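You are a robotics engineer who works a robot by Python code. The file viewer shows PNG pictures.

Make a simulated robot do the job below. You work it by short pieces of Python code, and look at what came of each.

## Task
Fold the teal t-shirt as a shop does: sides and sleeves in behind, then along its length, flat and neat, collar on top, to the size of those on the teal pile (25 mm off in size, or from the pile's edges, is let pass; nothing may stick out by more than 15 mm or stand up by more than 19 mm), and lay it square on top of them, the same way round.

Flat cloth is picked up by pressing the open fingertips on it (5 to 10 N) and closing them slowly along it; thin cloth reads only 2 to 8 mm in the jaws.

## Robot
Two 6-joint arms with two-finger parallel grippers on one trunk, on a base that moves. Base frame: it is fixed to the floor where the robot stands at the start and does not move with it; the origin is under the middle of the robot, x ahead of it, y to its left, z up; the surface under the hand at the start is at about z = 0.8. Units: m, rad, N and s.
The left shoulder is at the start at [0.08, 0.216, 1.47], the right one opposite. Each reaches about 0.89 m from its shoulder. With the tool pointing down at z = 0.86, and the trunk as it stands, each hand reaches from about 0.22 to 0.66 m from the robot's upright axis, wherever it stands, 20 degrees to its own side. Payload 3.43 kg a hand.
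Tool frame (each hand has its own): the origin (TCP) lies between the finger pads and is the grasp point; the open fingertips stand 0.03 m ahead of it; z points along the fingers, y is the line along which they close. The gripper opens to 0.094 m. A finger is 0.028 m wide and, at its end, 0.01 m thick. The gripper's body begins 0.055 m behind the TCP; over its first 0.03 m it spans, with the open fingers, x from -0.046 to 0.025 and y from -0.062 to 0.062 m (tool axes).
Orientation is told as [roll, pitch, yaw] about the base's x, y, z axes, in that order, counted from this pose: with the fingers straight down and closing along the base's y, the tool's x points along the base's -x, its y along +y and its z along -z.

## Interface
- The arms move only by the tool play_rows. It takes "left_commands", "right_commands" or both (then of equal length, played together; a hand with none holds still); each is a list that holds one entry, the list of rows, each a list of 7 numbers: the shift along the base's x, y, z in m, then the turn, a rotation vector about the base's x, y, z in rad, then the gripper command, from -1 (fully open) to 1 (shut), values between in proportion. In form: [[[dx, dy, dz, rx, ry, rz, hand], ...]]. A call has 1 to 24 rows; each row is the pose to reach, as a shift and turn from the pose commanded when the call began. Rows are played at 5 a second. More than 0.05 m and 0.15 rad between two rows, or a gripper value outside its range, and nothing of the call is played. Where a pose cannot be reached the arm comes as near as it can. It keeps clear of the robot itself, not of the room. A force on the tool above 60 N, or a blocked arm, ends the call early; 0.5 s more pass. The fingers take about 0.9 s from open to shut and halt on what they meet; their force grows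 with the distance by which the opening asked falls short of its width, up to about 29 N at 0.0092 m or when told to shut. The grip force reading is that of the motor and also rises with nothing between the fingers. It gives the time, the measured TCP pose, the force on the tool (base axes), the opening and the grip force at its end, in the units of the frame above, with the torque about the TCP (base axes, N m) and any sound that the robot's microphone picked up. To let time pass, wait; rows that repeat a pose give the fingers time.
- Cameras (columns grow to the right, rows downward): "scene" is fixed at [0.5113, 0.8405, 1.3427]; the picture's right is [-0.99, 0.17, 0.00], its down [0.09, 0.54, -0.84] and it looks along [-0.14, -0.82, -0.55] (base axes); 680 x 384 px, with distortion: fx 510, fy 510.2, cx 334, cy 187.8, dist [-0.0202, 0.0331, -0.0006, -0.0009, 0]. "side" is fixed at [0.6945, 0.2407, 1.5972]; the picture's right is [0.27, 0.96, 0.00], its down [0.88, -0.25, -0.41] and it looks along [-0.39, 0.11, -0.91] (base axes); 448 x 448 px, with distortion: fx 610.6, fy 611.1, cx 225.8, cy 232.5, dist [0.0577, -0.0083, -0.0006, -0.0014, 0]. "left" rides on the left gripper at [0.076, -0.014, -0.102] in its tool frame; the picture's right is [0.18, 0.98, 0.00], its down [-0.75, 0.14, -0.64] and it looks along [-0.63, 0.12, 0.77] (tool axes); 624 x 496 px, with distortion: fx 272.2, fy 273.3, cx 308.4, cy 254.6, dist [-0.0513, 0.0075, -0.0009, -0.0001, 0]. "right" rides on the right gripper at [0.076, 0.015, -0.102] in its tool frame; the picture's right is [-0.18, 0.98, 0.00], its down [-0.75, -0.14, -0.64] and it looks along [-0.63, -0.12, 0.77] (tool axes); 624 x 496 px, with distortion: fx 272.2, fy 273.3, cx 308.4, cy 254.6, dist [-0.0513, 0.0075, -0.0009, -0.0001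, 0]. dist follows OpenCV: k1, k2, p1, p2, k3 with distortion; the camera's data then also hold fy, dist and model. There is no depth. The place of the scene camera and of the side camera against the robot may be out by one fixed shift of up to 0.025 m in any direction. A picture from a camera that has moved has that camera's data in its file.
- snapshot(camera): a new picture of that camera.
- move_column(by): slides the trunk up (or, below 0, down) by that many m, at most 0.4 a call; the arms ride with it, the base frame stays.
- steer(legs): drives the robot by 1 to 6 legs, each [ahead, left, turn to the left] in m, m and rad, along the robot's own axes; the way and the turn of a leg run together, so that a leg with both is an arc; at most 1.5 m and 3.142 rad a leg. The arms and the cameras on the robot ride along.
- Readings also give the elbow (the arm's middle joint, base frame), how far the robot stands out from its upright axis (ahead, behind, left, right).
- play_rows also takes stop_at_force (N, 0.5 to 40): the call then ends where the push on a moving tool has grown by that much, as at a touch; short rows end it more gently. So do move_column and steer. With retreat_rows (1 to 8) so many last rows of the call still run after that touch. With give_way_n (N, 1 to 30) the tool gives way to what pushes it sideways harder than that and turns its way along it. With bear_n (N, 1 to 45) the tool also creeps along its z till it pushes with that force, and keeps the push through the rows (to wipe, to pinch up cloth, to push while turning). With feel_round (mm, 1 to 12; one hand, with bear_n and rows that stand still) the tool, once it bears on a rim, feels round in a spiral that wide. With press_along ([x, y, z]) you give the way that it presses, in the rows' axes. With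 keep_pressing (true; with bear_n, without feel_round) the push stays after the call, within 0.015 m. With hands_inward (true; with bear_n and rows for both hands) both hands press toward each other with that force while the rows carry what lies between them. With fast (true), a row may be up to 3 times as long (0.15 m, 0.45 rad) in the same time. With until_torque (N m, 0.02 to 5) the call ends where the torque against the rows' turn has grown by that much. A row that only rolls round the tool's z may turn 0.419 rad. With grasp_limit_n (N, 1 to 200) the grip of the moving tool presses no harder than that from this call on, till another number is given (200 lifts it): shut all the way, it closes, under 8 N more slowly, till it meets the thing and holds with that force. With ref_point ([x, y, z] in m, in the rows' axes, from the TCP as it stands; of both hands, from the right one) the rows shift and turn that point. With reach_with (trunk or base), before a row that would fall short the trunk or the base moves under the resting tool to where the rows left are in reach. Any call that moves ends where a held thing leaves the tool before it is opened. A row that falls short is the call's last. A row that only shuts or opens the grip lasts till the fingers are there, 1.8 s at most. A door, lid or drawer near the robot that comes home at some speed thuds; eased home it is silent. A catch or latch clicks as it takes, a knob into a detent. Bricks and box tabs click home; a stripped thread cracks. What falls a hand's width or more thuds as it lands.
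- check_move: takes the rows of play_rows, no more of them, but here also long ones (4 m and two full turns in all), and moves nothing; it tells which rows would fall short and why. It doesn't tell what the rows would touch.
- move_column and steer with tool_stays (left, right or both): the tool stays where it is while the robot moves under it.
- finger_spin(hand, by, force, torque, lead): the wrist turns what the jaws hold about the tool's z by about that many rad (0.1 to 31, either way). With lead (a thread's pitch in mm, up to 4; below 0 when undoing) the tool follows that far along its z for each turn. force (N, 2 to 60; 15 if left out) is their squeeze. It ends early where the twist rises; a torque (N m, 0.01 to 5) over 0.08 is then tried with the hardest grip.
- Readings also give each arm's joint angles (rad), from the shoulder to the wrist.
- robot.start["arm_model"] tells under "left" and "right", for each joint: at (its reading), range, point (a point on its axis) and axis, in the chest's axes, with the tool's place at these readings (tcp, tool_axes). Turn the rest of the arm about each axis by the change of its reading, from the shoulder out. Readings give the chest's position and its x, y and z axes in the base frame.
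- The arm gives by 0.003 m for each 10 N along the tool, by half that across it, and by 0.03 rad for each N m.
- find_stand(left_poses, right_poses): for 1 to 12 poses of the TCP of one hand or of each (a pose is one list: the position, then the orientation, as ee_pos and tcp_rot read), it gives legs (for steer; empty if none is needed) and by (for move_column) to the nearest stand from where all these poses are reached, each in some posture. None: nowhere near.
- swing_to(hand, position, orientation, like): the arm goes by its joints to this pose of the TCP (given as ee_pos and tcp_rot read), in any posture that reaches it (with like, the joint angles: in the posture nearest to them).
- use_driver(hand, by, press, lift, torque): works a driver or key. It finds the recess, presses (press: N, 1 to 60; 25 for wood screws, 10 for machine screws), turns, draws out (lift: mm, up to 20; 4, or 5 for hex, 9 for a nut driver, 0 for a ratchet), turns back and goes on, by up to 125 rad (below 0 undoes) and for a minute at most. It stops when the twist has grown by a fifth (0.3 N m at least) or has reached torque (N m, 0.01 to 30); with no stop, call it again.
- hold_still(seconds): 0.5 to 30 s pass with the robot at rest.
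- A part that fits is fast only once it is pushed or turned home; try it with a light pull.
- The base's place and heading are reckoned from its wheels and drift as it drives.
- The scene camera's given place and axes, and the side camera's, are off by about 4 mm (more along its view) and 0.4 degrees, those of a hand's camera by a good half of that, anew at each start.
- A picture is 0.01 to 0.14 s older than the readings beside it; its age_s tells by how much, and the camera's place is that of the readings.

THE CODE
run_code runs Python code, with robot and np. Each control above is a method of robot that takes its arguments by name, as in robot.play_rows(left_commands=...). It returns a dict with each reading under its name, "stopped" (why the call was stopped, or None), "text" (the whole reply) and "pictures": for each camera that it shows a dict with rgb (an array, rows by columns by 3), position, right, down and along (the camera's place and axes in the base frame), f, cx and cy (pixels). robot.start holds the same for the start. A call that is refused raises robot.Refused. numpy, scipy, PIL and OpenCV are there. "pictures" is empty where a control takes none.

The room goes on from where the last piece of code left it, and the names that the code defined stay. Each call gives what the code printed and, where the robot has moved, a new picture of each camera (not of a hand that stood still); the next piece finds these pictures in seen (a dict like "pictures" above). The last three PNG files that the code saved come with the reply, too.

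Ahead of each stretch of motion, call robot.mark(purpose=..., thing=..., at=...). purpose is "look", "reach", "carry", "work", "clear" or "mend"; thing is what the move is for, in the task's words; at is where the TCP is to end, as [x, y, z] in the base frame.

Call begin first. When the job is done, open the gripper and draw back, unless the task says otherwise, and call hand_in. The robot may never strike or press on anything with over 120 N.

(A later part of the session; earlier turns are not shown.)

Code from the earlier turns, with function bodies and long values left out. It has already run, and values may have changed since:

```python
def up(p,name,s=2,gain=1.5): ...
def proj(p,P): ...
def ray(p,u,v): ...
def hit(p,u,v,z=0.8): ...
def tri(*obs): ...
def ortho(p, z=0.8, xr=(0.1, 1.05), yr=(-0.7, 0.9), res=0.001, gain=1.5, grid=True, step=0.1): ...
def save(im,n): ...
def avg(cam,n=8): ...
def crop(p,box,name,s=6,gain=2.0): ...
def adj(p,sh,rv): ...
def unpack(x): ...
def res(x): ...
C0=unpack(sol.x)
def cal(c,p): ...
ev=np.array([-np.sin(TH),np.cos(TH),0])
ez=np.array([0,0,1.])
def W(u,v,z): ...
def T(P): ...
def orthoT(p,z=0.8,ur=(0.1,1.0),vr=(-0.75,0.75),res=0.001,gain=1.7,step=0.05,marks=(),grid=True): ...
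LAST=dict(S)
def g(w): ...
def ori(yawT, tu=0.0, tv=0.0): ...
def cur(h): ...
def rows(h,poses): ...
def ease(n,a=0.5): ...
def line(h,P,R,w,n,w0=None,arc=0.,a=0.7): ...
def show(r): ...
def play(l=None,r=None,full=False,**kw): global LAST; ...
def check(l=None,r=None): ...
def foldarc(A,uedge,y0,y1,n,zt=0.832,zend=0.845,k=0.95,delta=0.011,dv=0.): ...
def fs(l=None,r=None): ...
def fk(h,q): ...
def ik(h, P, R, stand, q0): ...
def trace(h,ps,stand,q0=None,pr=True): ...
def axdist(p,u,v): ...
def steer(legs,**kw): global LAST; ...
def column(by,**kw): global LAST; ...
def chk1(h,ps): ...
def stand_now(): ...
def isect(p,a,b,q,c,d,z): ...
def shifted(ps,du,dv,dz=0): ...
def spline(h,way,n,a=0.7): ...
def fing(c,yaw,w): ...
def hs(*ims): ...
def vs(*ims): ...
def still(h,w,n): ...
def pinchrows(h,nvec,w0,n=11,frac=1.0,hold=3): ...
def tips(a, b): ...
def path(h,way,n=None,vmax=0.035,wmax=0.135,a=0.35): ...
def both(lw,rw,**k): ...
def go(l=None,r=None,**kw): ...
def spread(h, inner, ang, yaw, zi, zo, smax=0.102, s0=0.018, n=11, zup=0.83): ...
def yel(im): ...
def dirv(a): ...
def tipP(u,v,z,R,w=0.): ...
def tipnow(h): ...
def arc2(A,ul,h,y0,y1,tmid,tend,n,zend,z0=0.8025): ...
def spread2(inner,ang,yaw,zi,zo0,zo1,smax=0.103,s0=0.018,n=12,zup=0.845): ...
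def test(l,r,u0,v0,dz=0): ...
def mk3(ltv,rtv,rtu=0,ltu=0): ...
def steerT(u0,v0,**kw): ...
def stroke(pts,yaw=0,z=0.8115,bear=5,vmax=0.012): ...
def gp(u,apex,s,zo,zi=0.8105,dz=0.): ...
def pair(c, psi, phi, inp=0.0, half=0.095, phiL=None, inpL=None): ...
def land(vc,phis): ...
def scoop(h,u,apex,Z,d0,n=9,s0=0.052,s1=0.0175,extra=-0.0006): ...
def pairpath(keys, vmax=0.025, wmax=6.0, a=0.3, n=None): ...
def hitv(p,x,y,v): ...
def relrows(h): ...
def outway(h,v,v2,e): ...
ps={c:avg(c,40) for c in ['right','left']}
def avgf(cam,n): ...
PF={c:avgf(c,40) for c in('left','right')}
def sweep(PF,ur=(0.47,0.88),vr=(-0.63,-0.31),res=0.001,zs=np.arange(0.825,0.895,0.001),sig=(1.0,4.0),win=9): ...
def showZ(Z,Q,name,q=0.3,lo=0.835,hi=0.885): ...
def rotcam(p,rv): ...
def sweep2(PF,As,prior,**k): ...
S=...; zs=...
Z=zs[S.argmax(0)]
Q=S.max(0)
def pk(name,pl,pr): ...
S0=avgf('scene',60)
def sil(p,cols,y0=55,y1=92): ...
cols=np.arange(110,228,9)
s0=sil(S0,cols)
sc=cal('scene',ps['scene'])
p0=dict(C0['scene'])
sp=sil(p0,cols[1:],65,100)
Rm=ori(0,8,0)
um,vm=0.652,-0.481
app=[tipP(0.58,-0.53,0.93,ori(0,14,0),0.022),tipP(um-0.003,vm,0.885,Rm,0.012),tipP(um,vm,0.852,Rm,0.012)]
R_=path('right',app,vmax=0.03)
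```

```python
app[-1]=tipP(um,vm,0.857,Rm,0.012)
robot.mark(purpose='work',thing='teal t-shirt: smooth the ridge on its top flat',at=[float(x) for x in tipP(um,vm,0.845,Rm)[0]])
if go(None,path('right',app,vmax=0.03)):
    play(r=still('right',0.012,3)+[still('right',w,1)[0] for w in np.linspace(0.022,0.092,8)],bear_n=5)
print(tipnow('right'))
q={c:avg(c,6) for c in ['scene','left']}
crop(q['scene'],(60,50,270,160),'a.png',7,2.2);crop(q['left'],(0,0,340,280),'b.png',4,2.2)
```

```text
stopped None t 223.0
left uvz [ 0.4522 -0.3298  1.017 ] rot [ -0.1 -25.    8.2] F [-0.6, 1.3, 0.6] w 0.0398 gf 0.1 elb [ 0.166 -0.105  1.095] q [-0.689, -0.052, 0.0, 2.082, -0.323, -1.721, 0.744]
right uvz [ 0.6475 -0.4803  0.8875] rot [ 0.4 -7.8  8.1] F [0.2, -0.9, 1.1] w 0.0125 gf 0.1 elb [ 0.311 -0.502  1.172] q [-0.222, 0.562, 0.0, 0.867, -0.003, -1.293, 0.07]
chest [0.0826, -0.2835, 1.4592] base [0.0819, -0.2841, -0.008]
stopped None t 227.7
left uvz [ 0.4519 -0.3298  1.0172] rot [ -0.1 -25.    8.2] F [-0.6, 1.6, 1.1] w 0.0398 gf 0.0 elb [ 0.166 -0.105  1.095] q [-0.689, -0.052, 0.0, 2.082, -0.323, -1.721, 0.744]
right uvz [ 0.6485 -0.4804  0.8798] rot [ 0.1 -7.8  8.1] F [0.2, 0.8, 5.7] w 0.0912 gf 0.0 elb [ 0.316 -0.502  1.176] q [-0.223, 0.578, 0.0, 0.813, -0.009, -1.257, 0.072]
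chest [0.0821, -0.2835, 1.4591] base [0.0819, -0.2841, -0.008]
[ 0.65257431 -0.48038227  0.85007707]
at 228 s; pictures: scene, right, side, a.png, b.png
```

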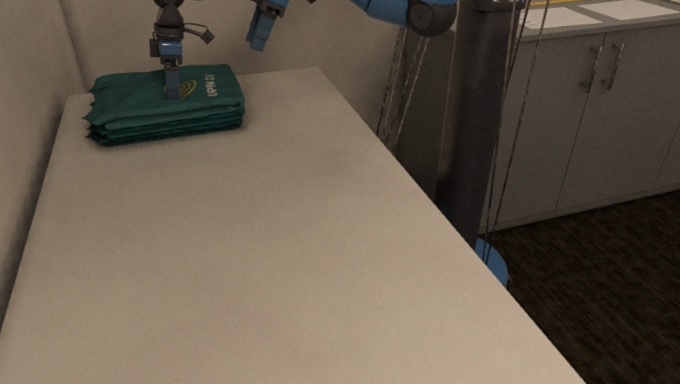

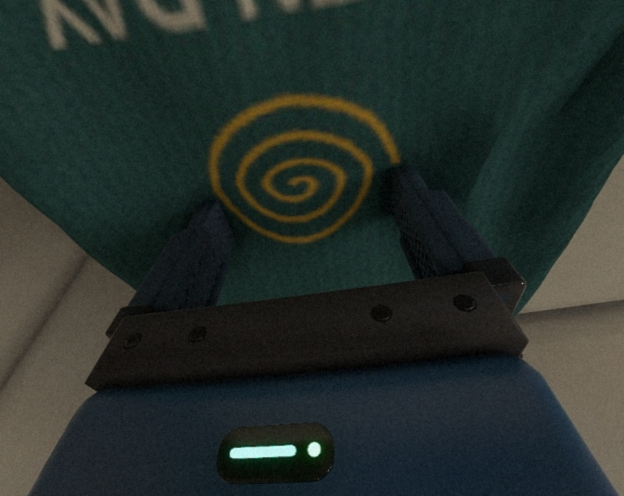

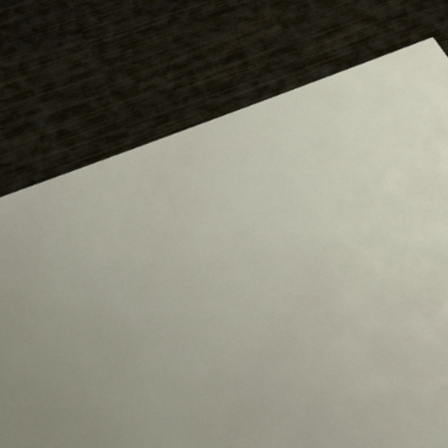

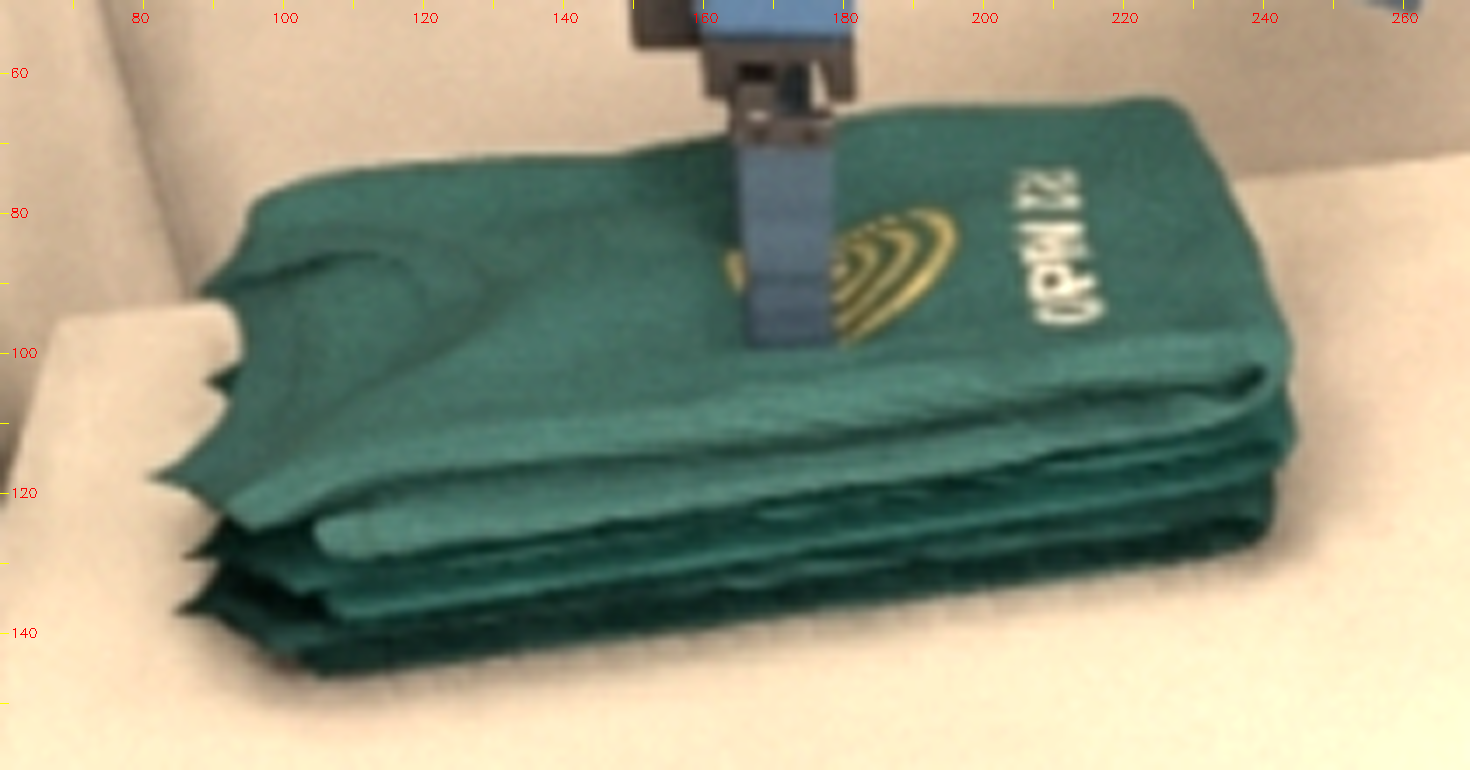

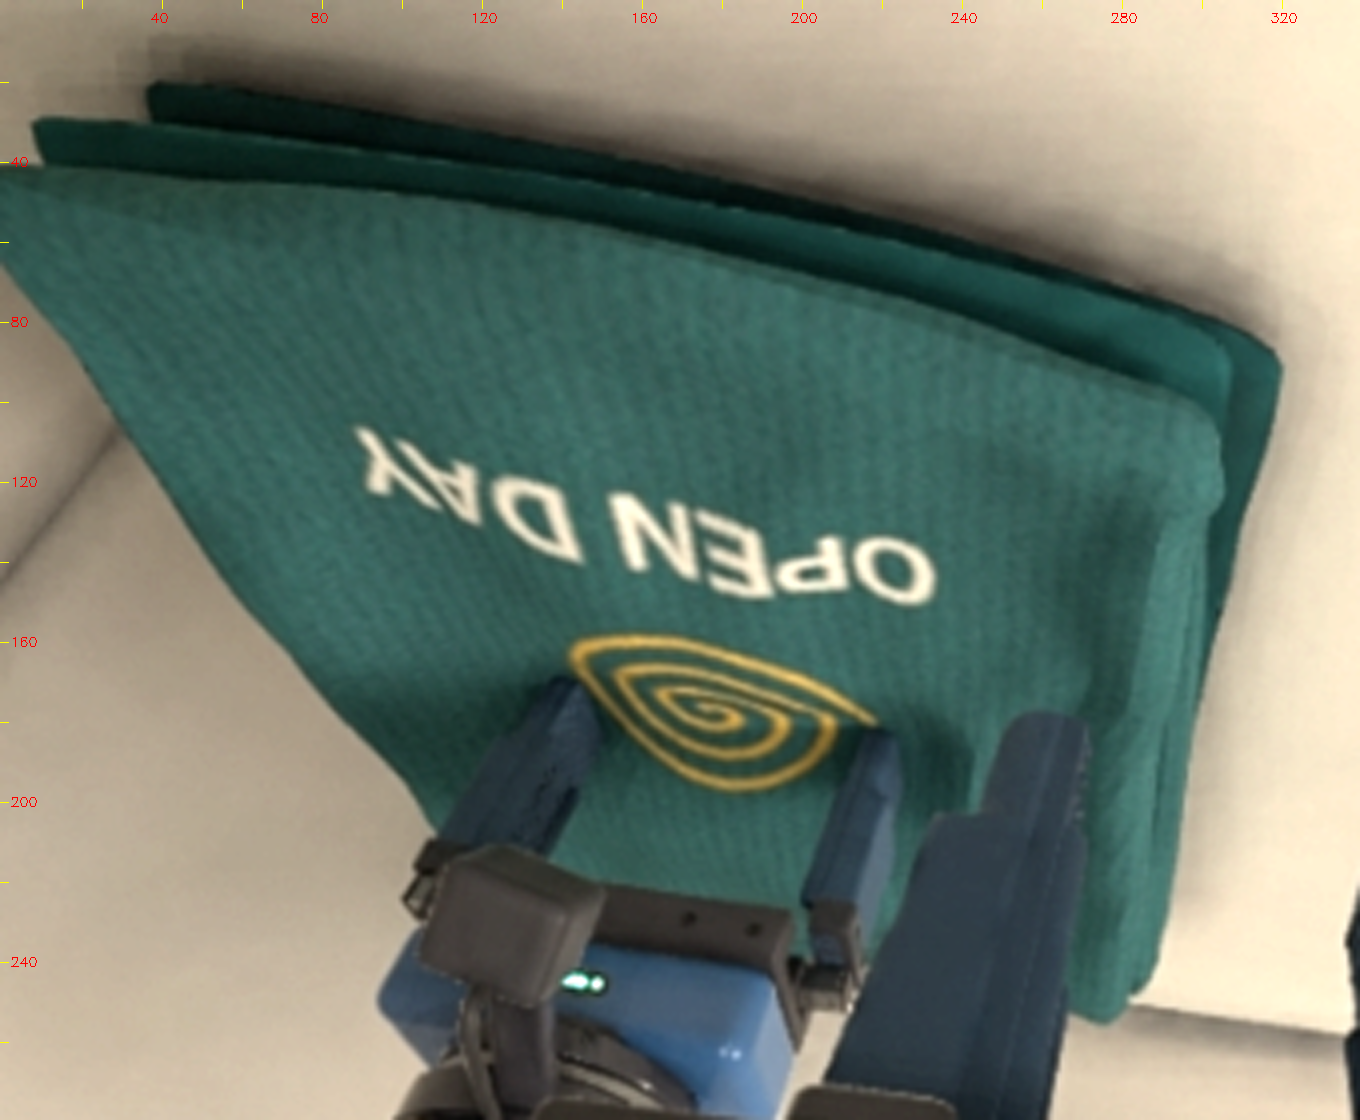

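```python
pr,Rr=cur('right')
up_=[(pr+ez*0.04,Rr,0.092),tipP(0.60,-0.53,0.94,ori(0,14,0),0.092),tipP(0.52,-0.59,0.98,ori(0,22,0),0.092)]
robot.mark(purpose='clear',thing='teal t-shirt',at=[float(x) for x in up_[-1][0]])
go(None,path('right',up_,vmax=0.03))
PF2={c:avgf(c,40) for c in('left','right')};S1=avgf('scene',40)
for p in list(PF2.values())+[S1]:p['rgb']=p['f32'].round().astype(np.uint8)
crop(S1,(60,50,270,160),'a.png',7,2.2)
s1=sil(S1,cols);print(np.round([hitv(sc,x,y,-0.603)[[0,2]] for x,y in zip(cols,s1)],3).T)
best=[]
for a in np.arange(-1.0,0.41,0.2):
    P2={'left':PF2['left'],'right':rotcam(PF2['right'],np.radians(a)*ev)}
    u_,v_,z_,S_=sweep(P2,ur=(0.51,0.72),vr=(-0.55,-0.39),res=0.001,zs=np.arange(0.845,0.88,0.001),win=7)
    M=S_.max(0);best.append((a,M[:70].mean(),M[70:140].mean(),M[140:].mean()))
print(np.round(best,3))
save(hs(orthoT(PF2['left'],0.857,(0.47,0.88),(-0.63,-0.31),0.0005,2.2,0.04),orthoT(PF2['right'],0.857,(0.47,0.88),(-0.63,-0.31),0.0005,2.9,0.04)),'b.png')
```

```text
stopped None t 230.2
left uvz [ 0.4525 -0.33    1.017 ] rot [ -0.1 -24.9   8.2] F [-1.3, 1.1, 1.6] w 0.0398 gf 0.0 elb [ 0.166 -0.105  1.095] q [-0.689, -0.052, 0.0, 2.082, -0.323, -1.721, 0.744]
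right uvz [ 0.5086 -0.5904  1.0058] rot [ -0.1 -22.1   8.4] F [-1.3, -0.6, -1.3] w 0.0917 gf 0.0 elb [ 0.133 -0.527  1.098] q [0.054, 0.026, 0.0, 1.972, 0.077, -1.62, -0.192]
chest [0.083, -0.2836, 1.4591] base [0.0819, -0.2841, -0.008]
[[0.799 0.777 0.755 0.733 0.711 0.689 0.666 0.643 0.619 0.596 0.573 0.549
  0.526 0.502]
 [0.868 0.868 0.868 0.866 0.864 0.865 0.867 0.867 0.868 0.869 0.866 0.864
  0.862 0.859]]
[[-1.     0.313  0.476  0.541]
 [-0.8    0.313  0.521  0.659]
 [-0.6    0.324  0.61   0.702]
 [-0.4    0.348  0.627  0.631]
 [-0.2    0.346  0.537  0.512]
 [-0.     0.33   0.463  0.423]
 [ 0.2    0.311  0.432  0.388]
 [ 0.4    0.292  0.414  0.374]]
at 230 s; pictures: scene, right, side, a.png, b.png
```

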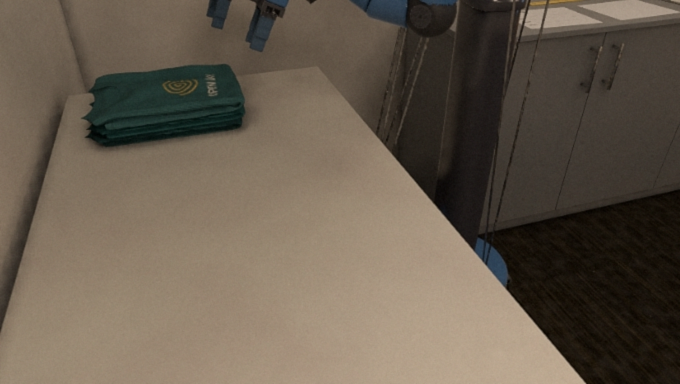

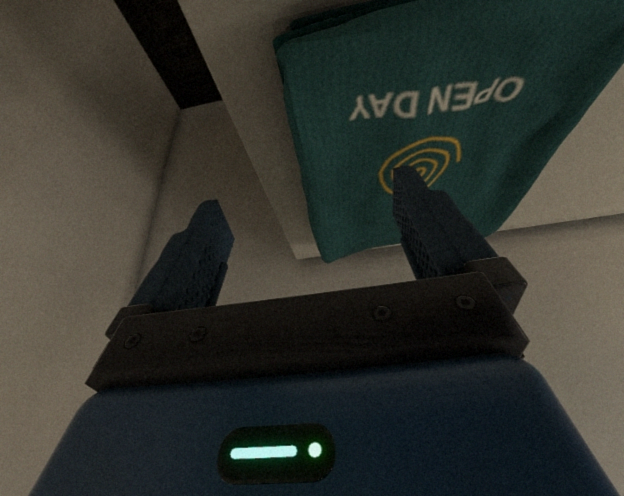

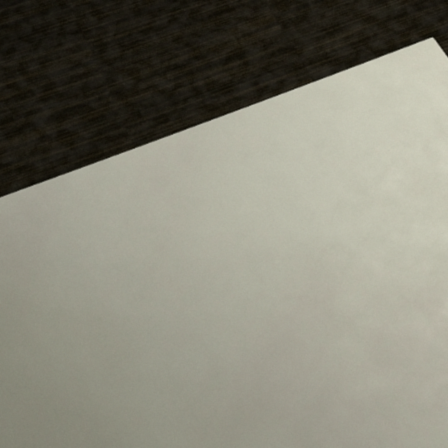

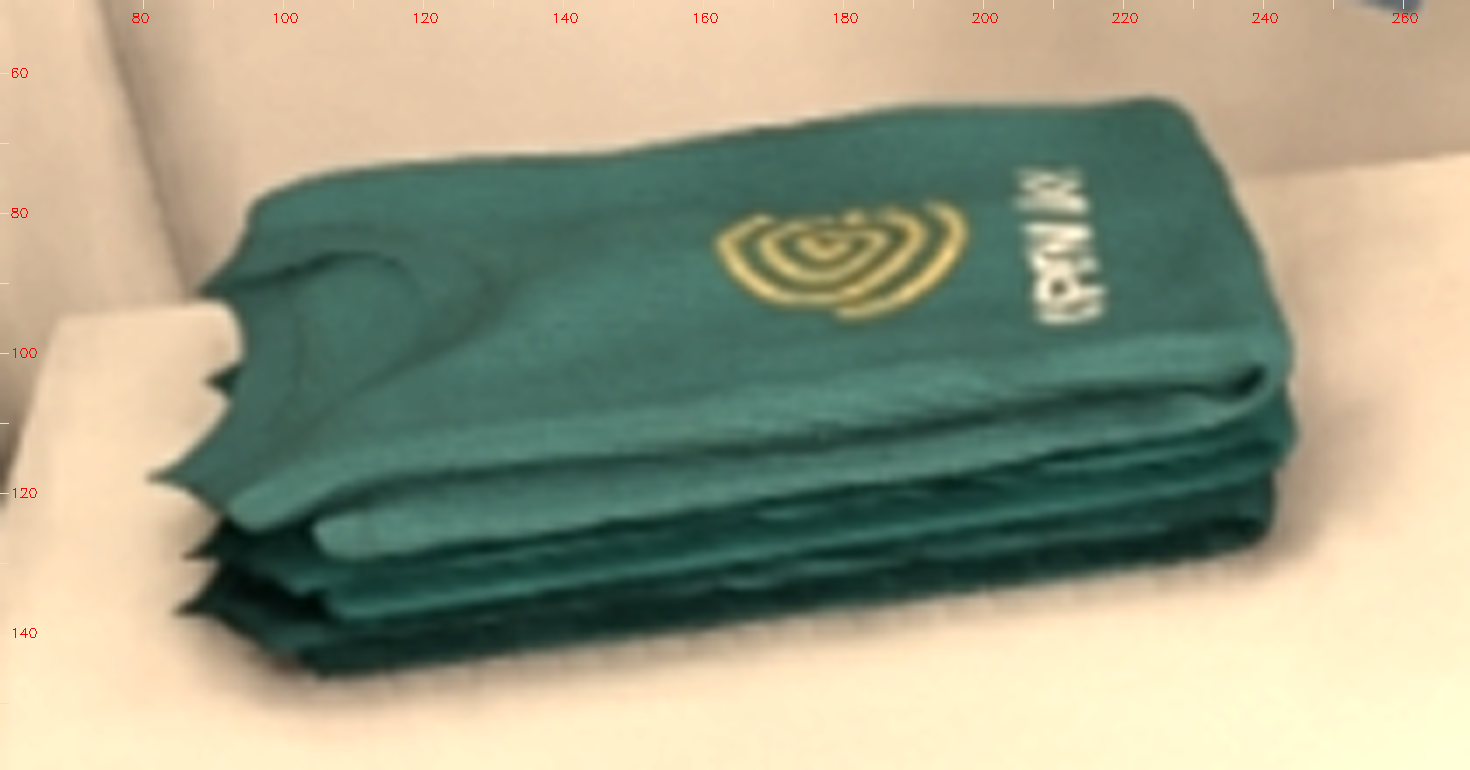

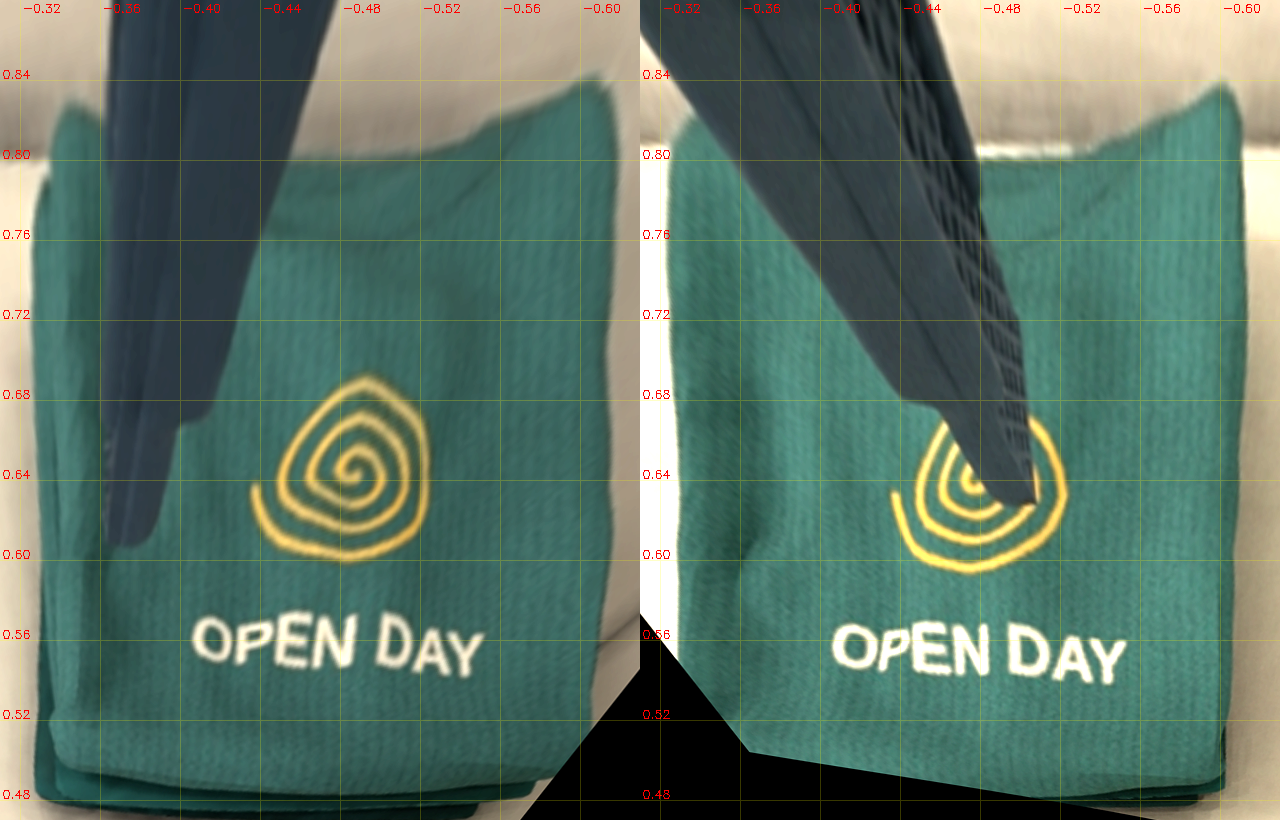

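```python
us,vs_,zs,S=sweep2(PF2,np.arange(-0.8,0.11,0.1),lambda u:np.interp(u,[0.5,0.545,0.615,0.685,0.76,0.85],[-0.7,-0.63,-0.48,-0.33,-0.2,-0.1]),win=6,zs=np.arange(0.838,0.882,0.001),sig=(0.8,3.0))
Z=zs[S.argmax(0)];Q=S.max(0);save(showZ(Z,Q,'',q=0.42),'b.png')
crop(PF2['left'],(0,0,340,280),'a.png',4,2.3);crop(PF2['right'],(260,0,624,280),'c.png',4,3.0)
```

```text
at 230 s; pictures: b.png, a.png, c.png
```

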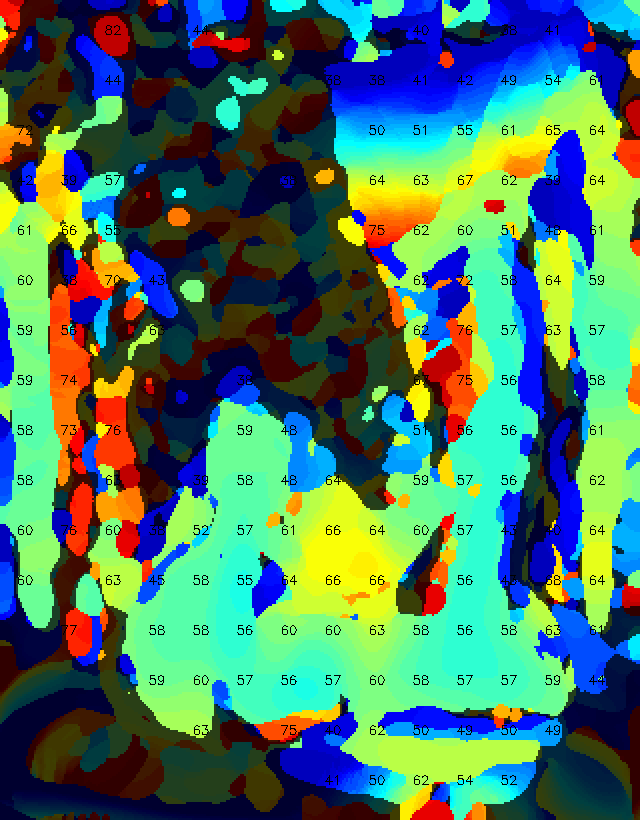

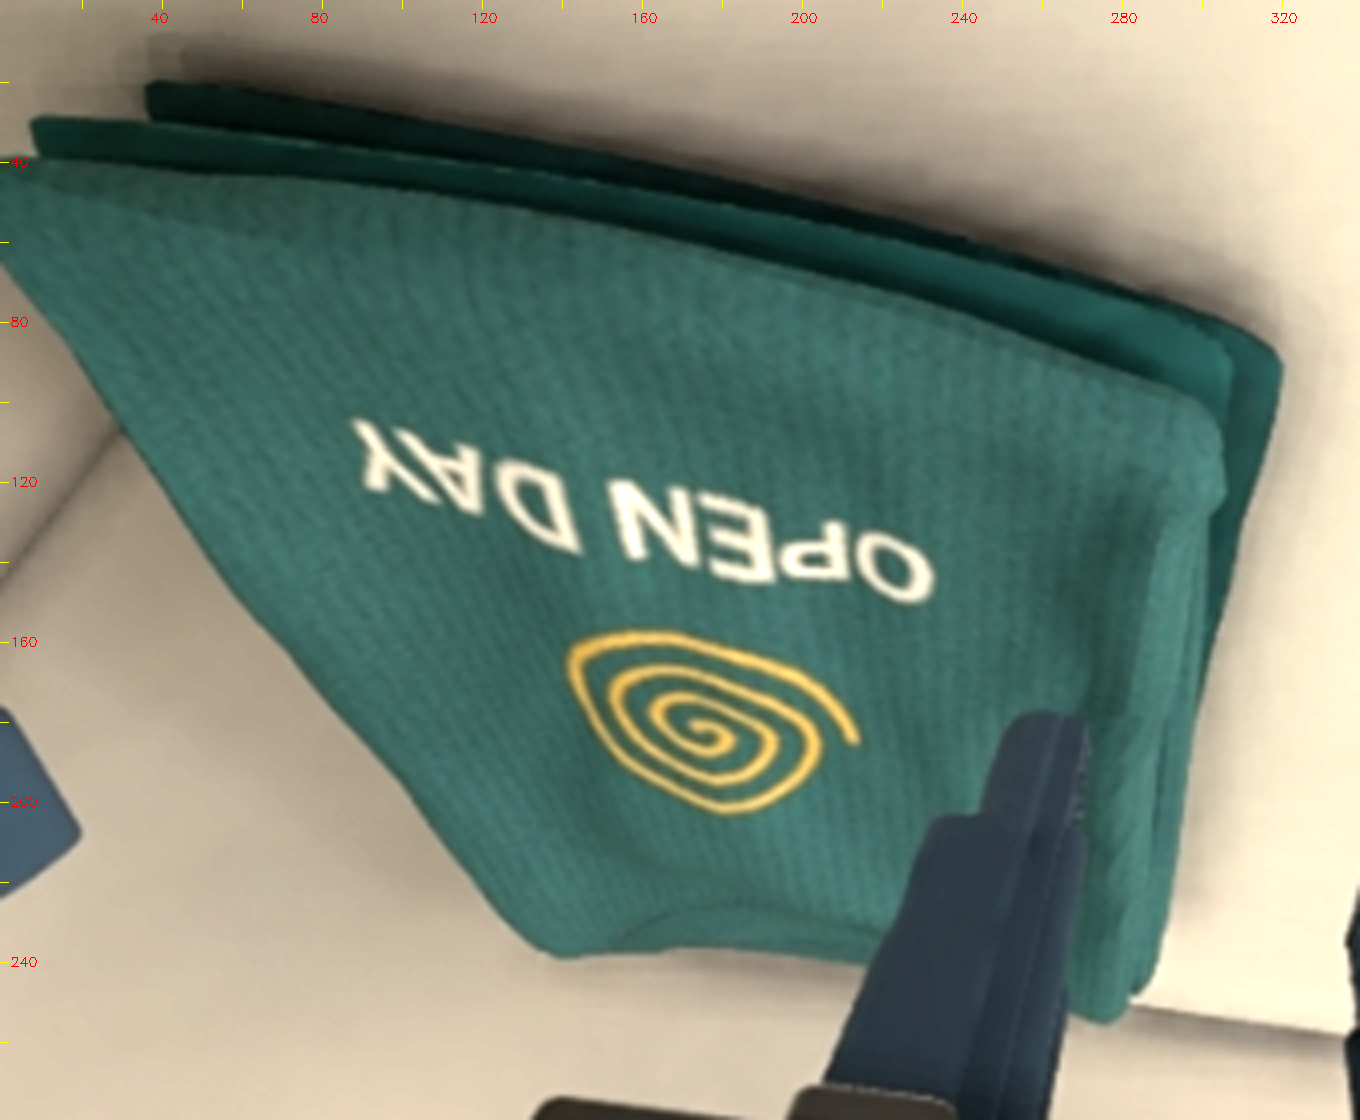

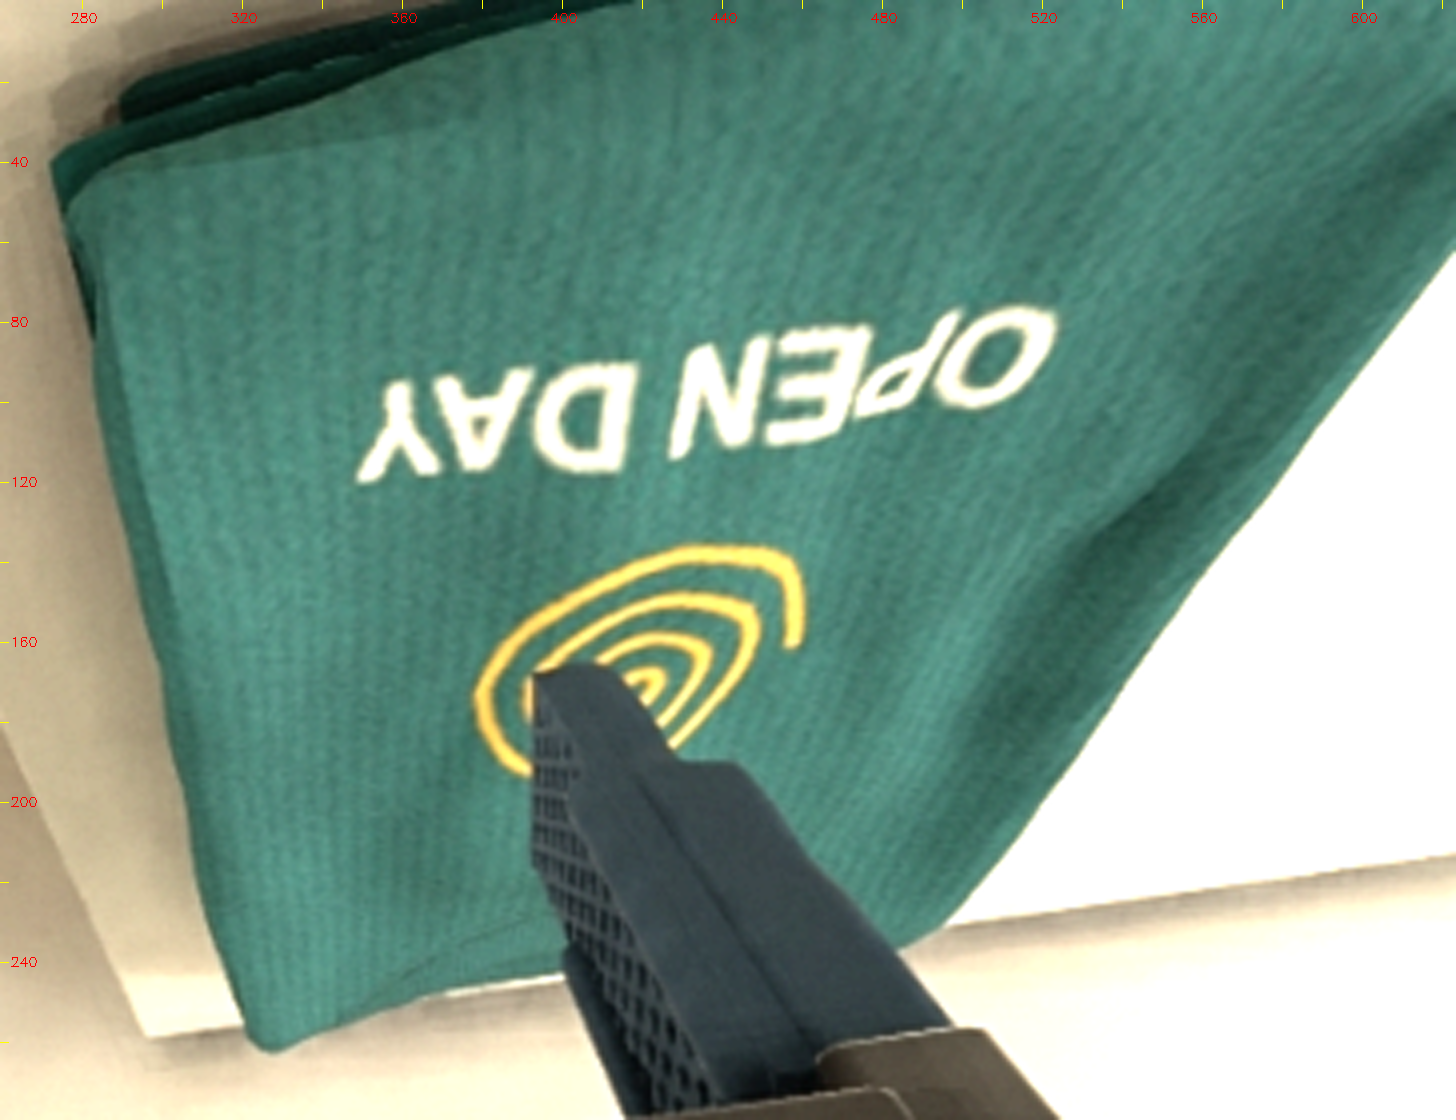

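```python
for px in [(230,97.5),(200,100.5),(180,103),(160,106),(140,109),(120,111.5)]: print('crest',np.round(hitv(sc,*px,-0.361),3))
for px in [(230,104),(200,108),(180,111),(160,114),(140,116),(120,118.5)]: print('C underside',np.round(hitv(sc,*px,-0.350),3))
for px in [(200,115.5),(180,118.5),(160,121.5),(140,124.5),(120,128)]: print('T underside',np.round(hitv(sc,*px,-0.340),3))
pr_=rotcam(PF2['right'],np.radians(-0.45)*ev)
for px in [(622,65),(590,105),(560,143),(540,172),(520,201),(500,226)]: print('right cam silhouette',np.round(hitv(pr_,*px,-0.343),3),np.round(hitv(pr_,*px,-0.350),3))
for px in [(288,135),(284,160),(279,190),(274,215)]: print('left cam crest',np.round(T(hit(PF2['left'],*px,0.872)),3))
for px in [(297,135),(294,160),(290,190),(286,215)]: print('left cam C edge',np.round(T(hit(PF2['left'],*px,0.862)),3))
for px in [(301,135),(299,160),(295,190),(292,215)]: print('left cam T edge',np.round(T(hit(PF2['left'],*px,0.843)),3))
```

```text
crest [ 0.528 -0.361  0.864]
crest [ 0.596 -0.361  0.866]
crest [ 0.641 -0.361  0.867]
crest [ 0.685 -0.361  0.866]
crest [ 0.728 -0.361  0.865]
crest [ 0.77  -0.361  0.865]
C underside [ 0.531 -0.35   0.853]
C underside [ 0.6   -0.35   0.853]
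C underside [ 0.644 -0.35   0.852]
C underside [ 0.688 -0.35   0.851]
C underside [ 0.73  -0.35   0.853]
C underside [ 0.772 -0.35   0.853]
T underside [ 0.603 -0.34   0.839]
T underside [ 0.647 -0.34   0.839]
T underside [ 0.691 -0.34   0.838]
T underside [ 0.733 -0.34   0.837]
T underside [ 0.776 -0.34   0.835]
right cam silhouette [ 0.544 -0.343  0.871] [ 0.54  -0.35   0.877]
right cam silhouette [ 0.578 -0.343  0.87 ] [ 0.573 -0.35   0.876]
right cam silhouette [ 0.62  -0.343  0.87 ] [ 0.614 -0.35   0.876]
right cam silhouette [ 0.659 -0.343  0.872] [ 0.651 -0.35   0.878]
right cam silhouette [ 0.707 -0.343  0.876] [ 0.698 -0.35   0.882]
right cam silhouette [ 0.765 -0.343  0.876] [ 0.754 -0.35   0.882]
left cam crest [ 0.523 -0.349  0.872]
left cam crest [ 0.556 -0.35   0.872]
left cam crest [ 0.606 -0.352  0.872]
left cam crest [ 0.662 -0.355  0.872]
left cam C edge [ 0.53  -0.341  0.862]
left cam C edge [ 0.564 -0.34   0.862]
left cam C edge [ 0.615 -0.339  0.862]
left cam C edge [ 0.672 -0.338  0.862]
left cam T edge [ 0.546 -0.336  0.843]
left cam T edge [ 0.582 -0.334  0.843]
left cam T edge [ 0.638 -0.331  0.843]
left cam T edge [ 0.699 -0.328  0.843]
at 230 s; pictures: none, as the robot has not moved
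```

```python
print(stand_now(),tipnow('left'),tipnow('right'))
def patpose(u,v,zc,tu,dz=0.): return tipP(u,v,zc+0.014*np.sin(np.radians(tu))+dz,ori(0,tu,0),0.012)
PL=[(0.752,-0.354,0.8455,26),(0.655,-0.354,0.8455,12),(0.56,-0.354,0.8455,4)]
PR=[(0.752,-0.590,0.844,26),(0.655,-0.586,0.844,12),(0.56,-0.582,0.844,4)]
for a,b in zip(PL,PR):
    check([patpose(*a,dz=d) for d in(0.045,0)],[patpose(*b,dz=d) for d in(0.045,0)])
crop(avg('scene',10),(60,50,270,160),'a.png',7,2.2)
```

```text
(np.float64(0.041855028769447904), np.float64(-0.29251686543977035), np.float64(-8.39918311805233), np.float64(1.4591)) [ 0.46514485 -0.33000908  0.98979395] [ 0.51985919 -0.59037441  0.97800738]
left hand would fall short: row 2 (row 2: the arm is stretched; short by 0.003 m and 0.0 rad; the last pose is in reach with the trunk moved by -0.1 m; with reach_with the robot looks for a place from which the rows are in reach)
right hand would fall short: row 2 (row 2: the arm is stretched; short by 0.012 m and 0.0 rad; the last pose is in reach with the trunk moved by -0.15 m; with reach_with the robot looks for a place from which the rows are in reach)
every row is in reach
every row is in reach
at 230 s; pictures: scene, side, a.png
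```

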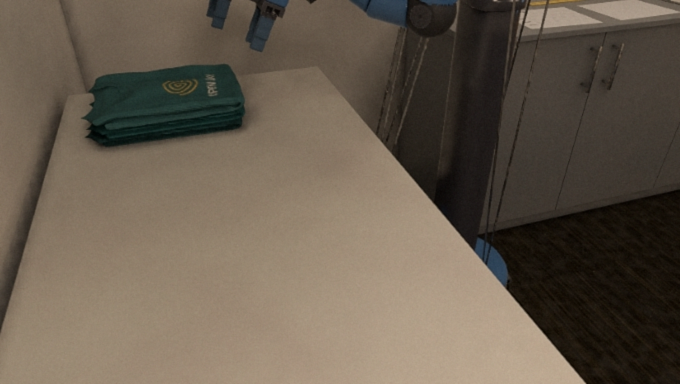

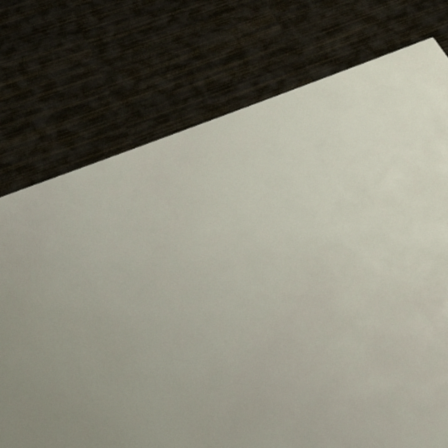

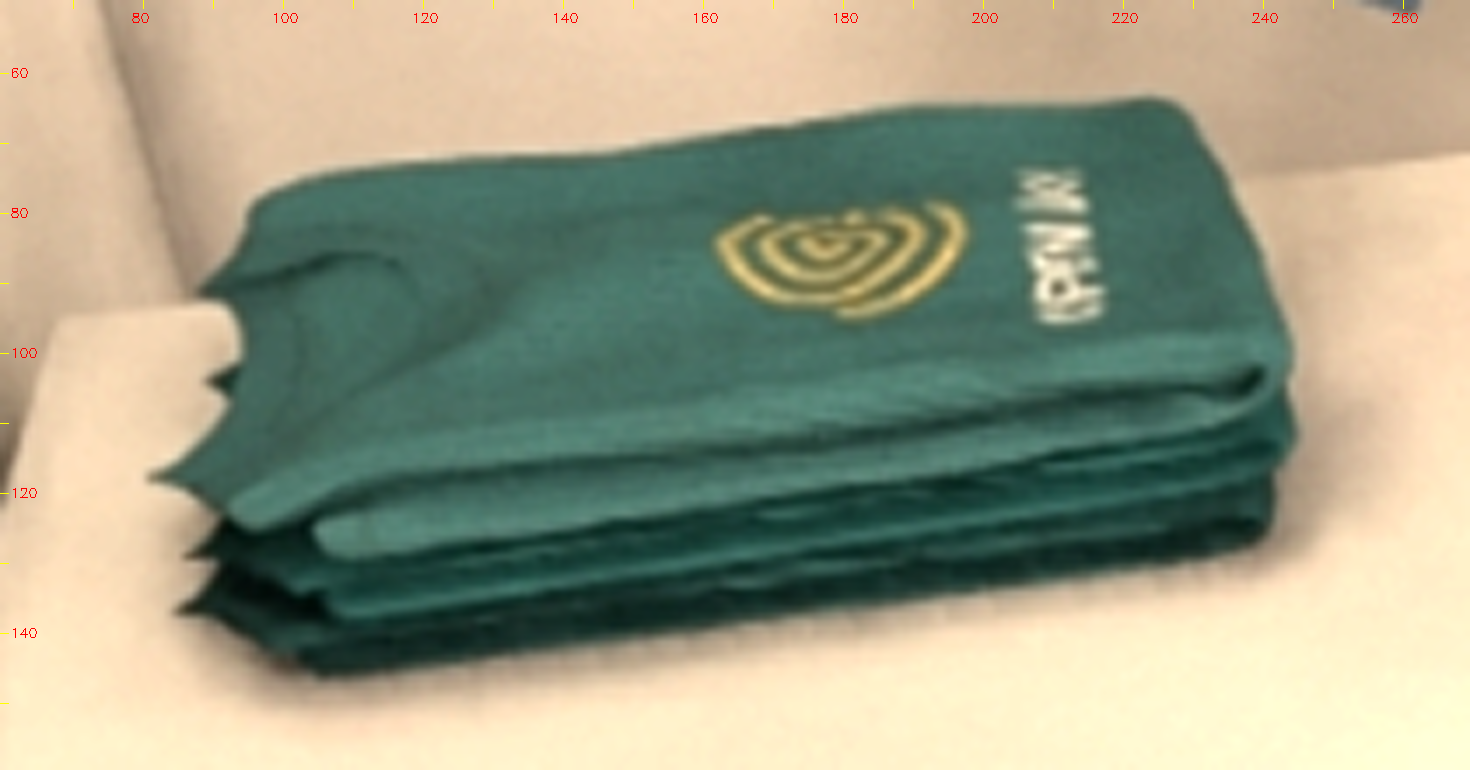

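```python
PL[0]=(0.75,-0.354,0.8455,33);PR[0]=(0.75,-0.590,0.844,33)
def down(P): return [patpose(*P,dz=0.05),patpose(*P,dz=0.02),patpose(*P)]
L,R_=both([tipP(0.64,-0.35,0.935,ori(0,28,0),0.02)]+down(PL[0]),[tipP(0.66,-0.59,0.935,ori(0,28,0),0.035)]+down(PR[0]),vmax=0.028,a=0.6)
print(len(L))
robot.mark(purpose='work',thing='teal t-shirt: pat its side folds flat',at=[float(x) for x in patpose(*PL[0])[0]])
ok=go(L+[L[-1]],R_+[R_[-1]])
print(LAST['left_mean force'],LAST['right_mean force'],tipnow('left'),tipnow('right'))
q=avg('scene',10);crop(q,(60,50,270,160),'a.png',7,2.2)
if ok:
    L,R_=both([patpose(*PL[0],dz=0.035),patpose(*PL[1],dz=0.055)],[patpose(*PR[0],dz=0.035),patpose(*PR[1],dz=0.055)],vmax=0.028,a=0.5)
    go(L,R_)
S2=avgf('scene',30);S2['rgb']=S2['f32'].round().astype(np.uint8);crop(S2,(60,50,270,160),'b.png',7,2.2)
s2=sil(S2,cols[:4]);print(np.round([hitv(sc,x,y,-0.603)[[0,2]] for x,y in zip(cols,s2)],3).T)
```

```text
17
stopped None t 234.6
left uvz [ 0.7334 -0.3545  0.8811] rot [ -0.1 -33.6   8.2] F [-1.3, 2.2, 4.3] w 0.0098 gf 0.6 elb [ 0.372 -0.215  1.195] q [-0.36, 0.658, 0.0, 0.562, -0.412, -0.738, 0.752]
right uvz [ 0.7345 -0.5899  0.8793] rot [  0.2 -33.2   8. ] F [-2.5, 1.0, 5.5] w 0.0122 gf 0.2 elb [ 0.346 -0.553  1.205] q [-0.019, 0.698, 0.0, 0.482, 0.133, -0.611, -0.22]
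chest [0.081, -0.2834, 1.4592] base [0.0819, -0.2841, -0.008]
[-0.56, 1.53, 1.17] [0.52, -0.69, 2.96] [ 0.74995343 -0.35456995  0.85610527] [ 0.75094367 -0.58979356  0.85418989]
stopped None t 236.8
left uvz [ 0.6496 -0.3532  0.9301] rot [  0.  -11.5   8.2] F [0.0, 0.7, 1.9] w 0.012 gf 0.1 elb [ 0.333 -0.194  1.159] q [-0.368, 0.501, 0.0, 1.1, -0.099, -1.426, 0.527]
right uvz [ 0.6482 -0.586   0.9292] rot [ -0.3 -11.7   8.3] F [0.5, -0.7, -1.2] w 0.0125 gf 0.0 elb [ 0.291 -0.544  1.158] q [-0.024, 0.494, 0.0, 1.105, 0.021, -1.396, -0.131]
chest [0.0828, -0.2837, 1.4591] base [0.0819, -0.2841, -0.008]
[[0.799 0.777 0.756 0.735]
 [0.867 0.866 0.863 0.859]]
at 237 s; pictures: scene, right, left, side, a.png, b.png
```

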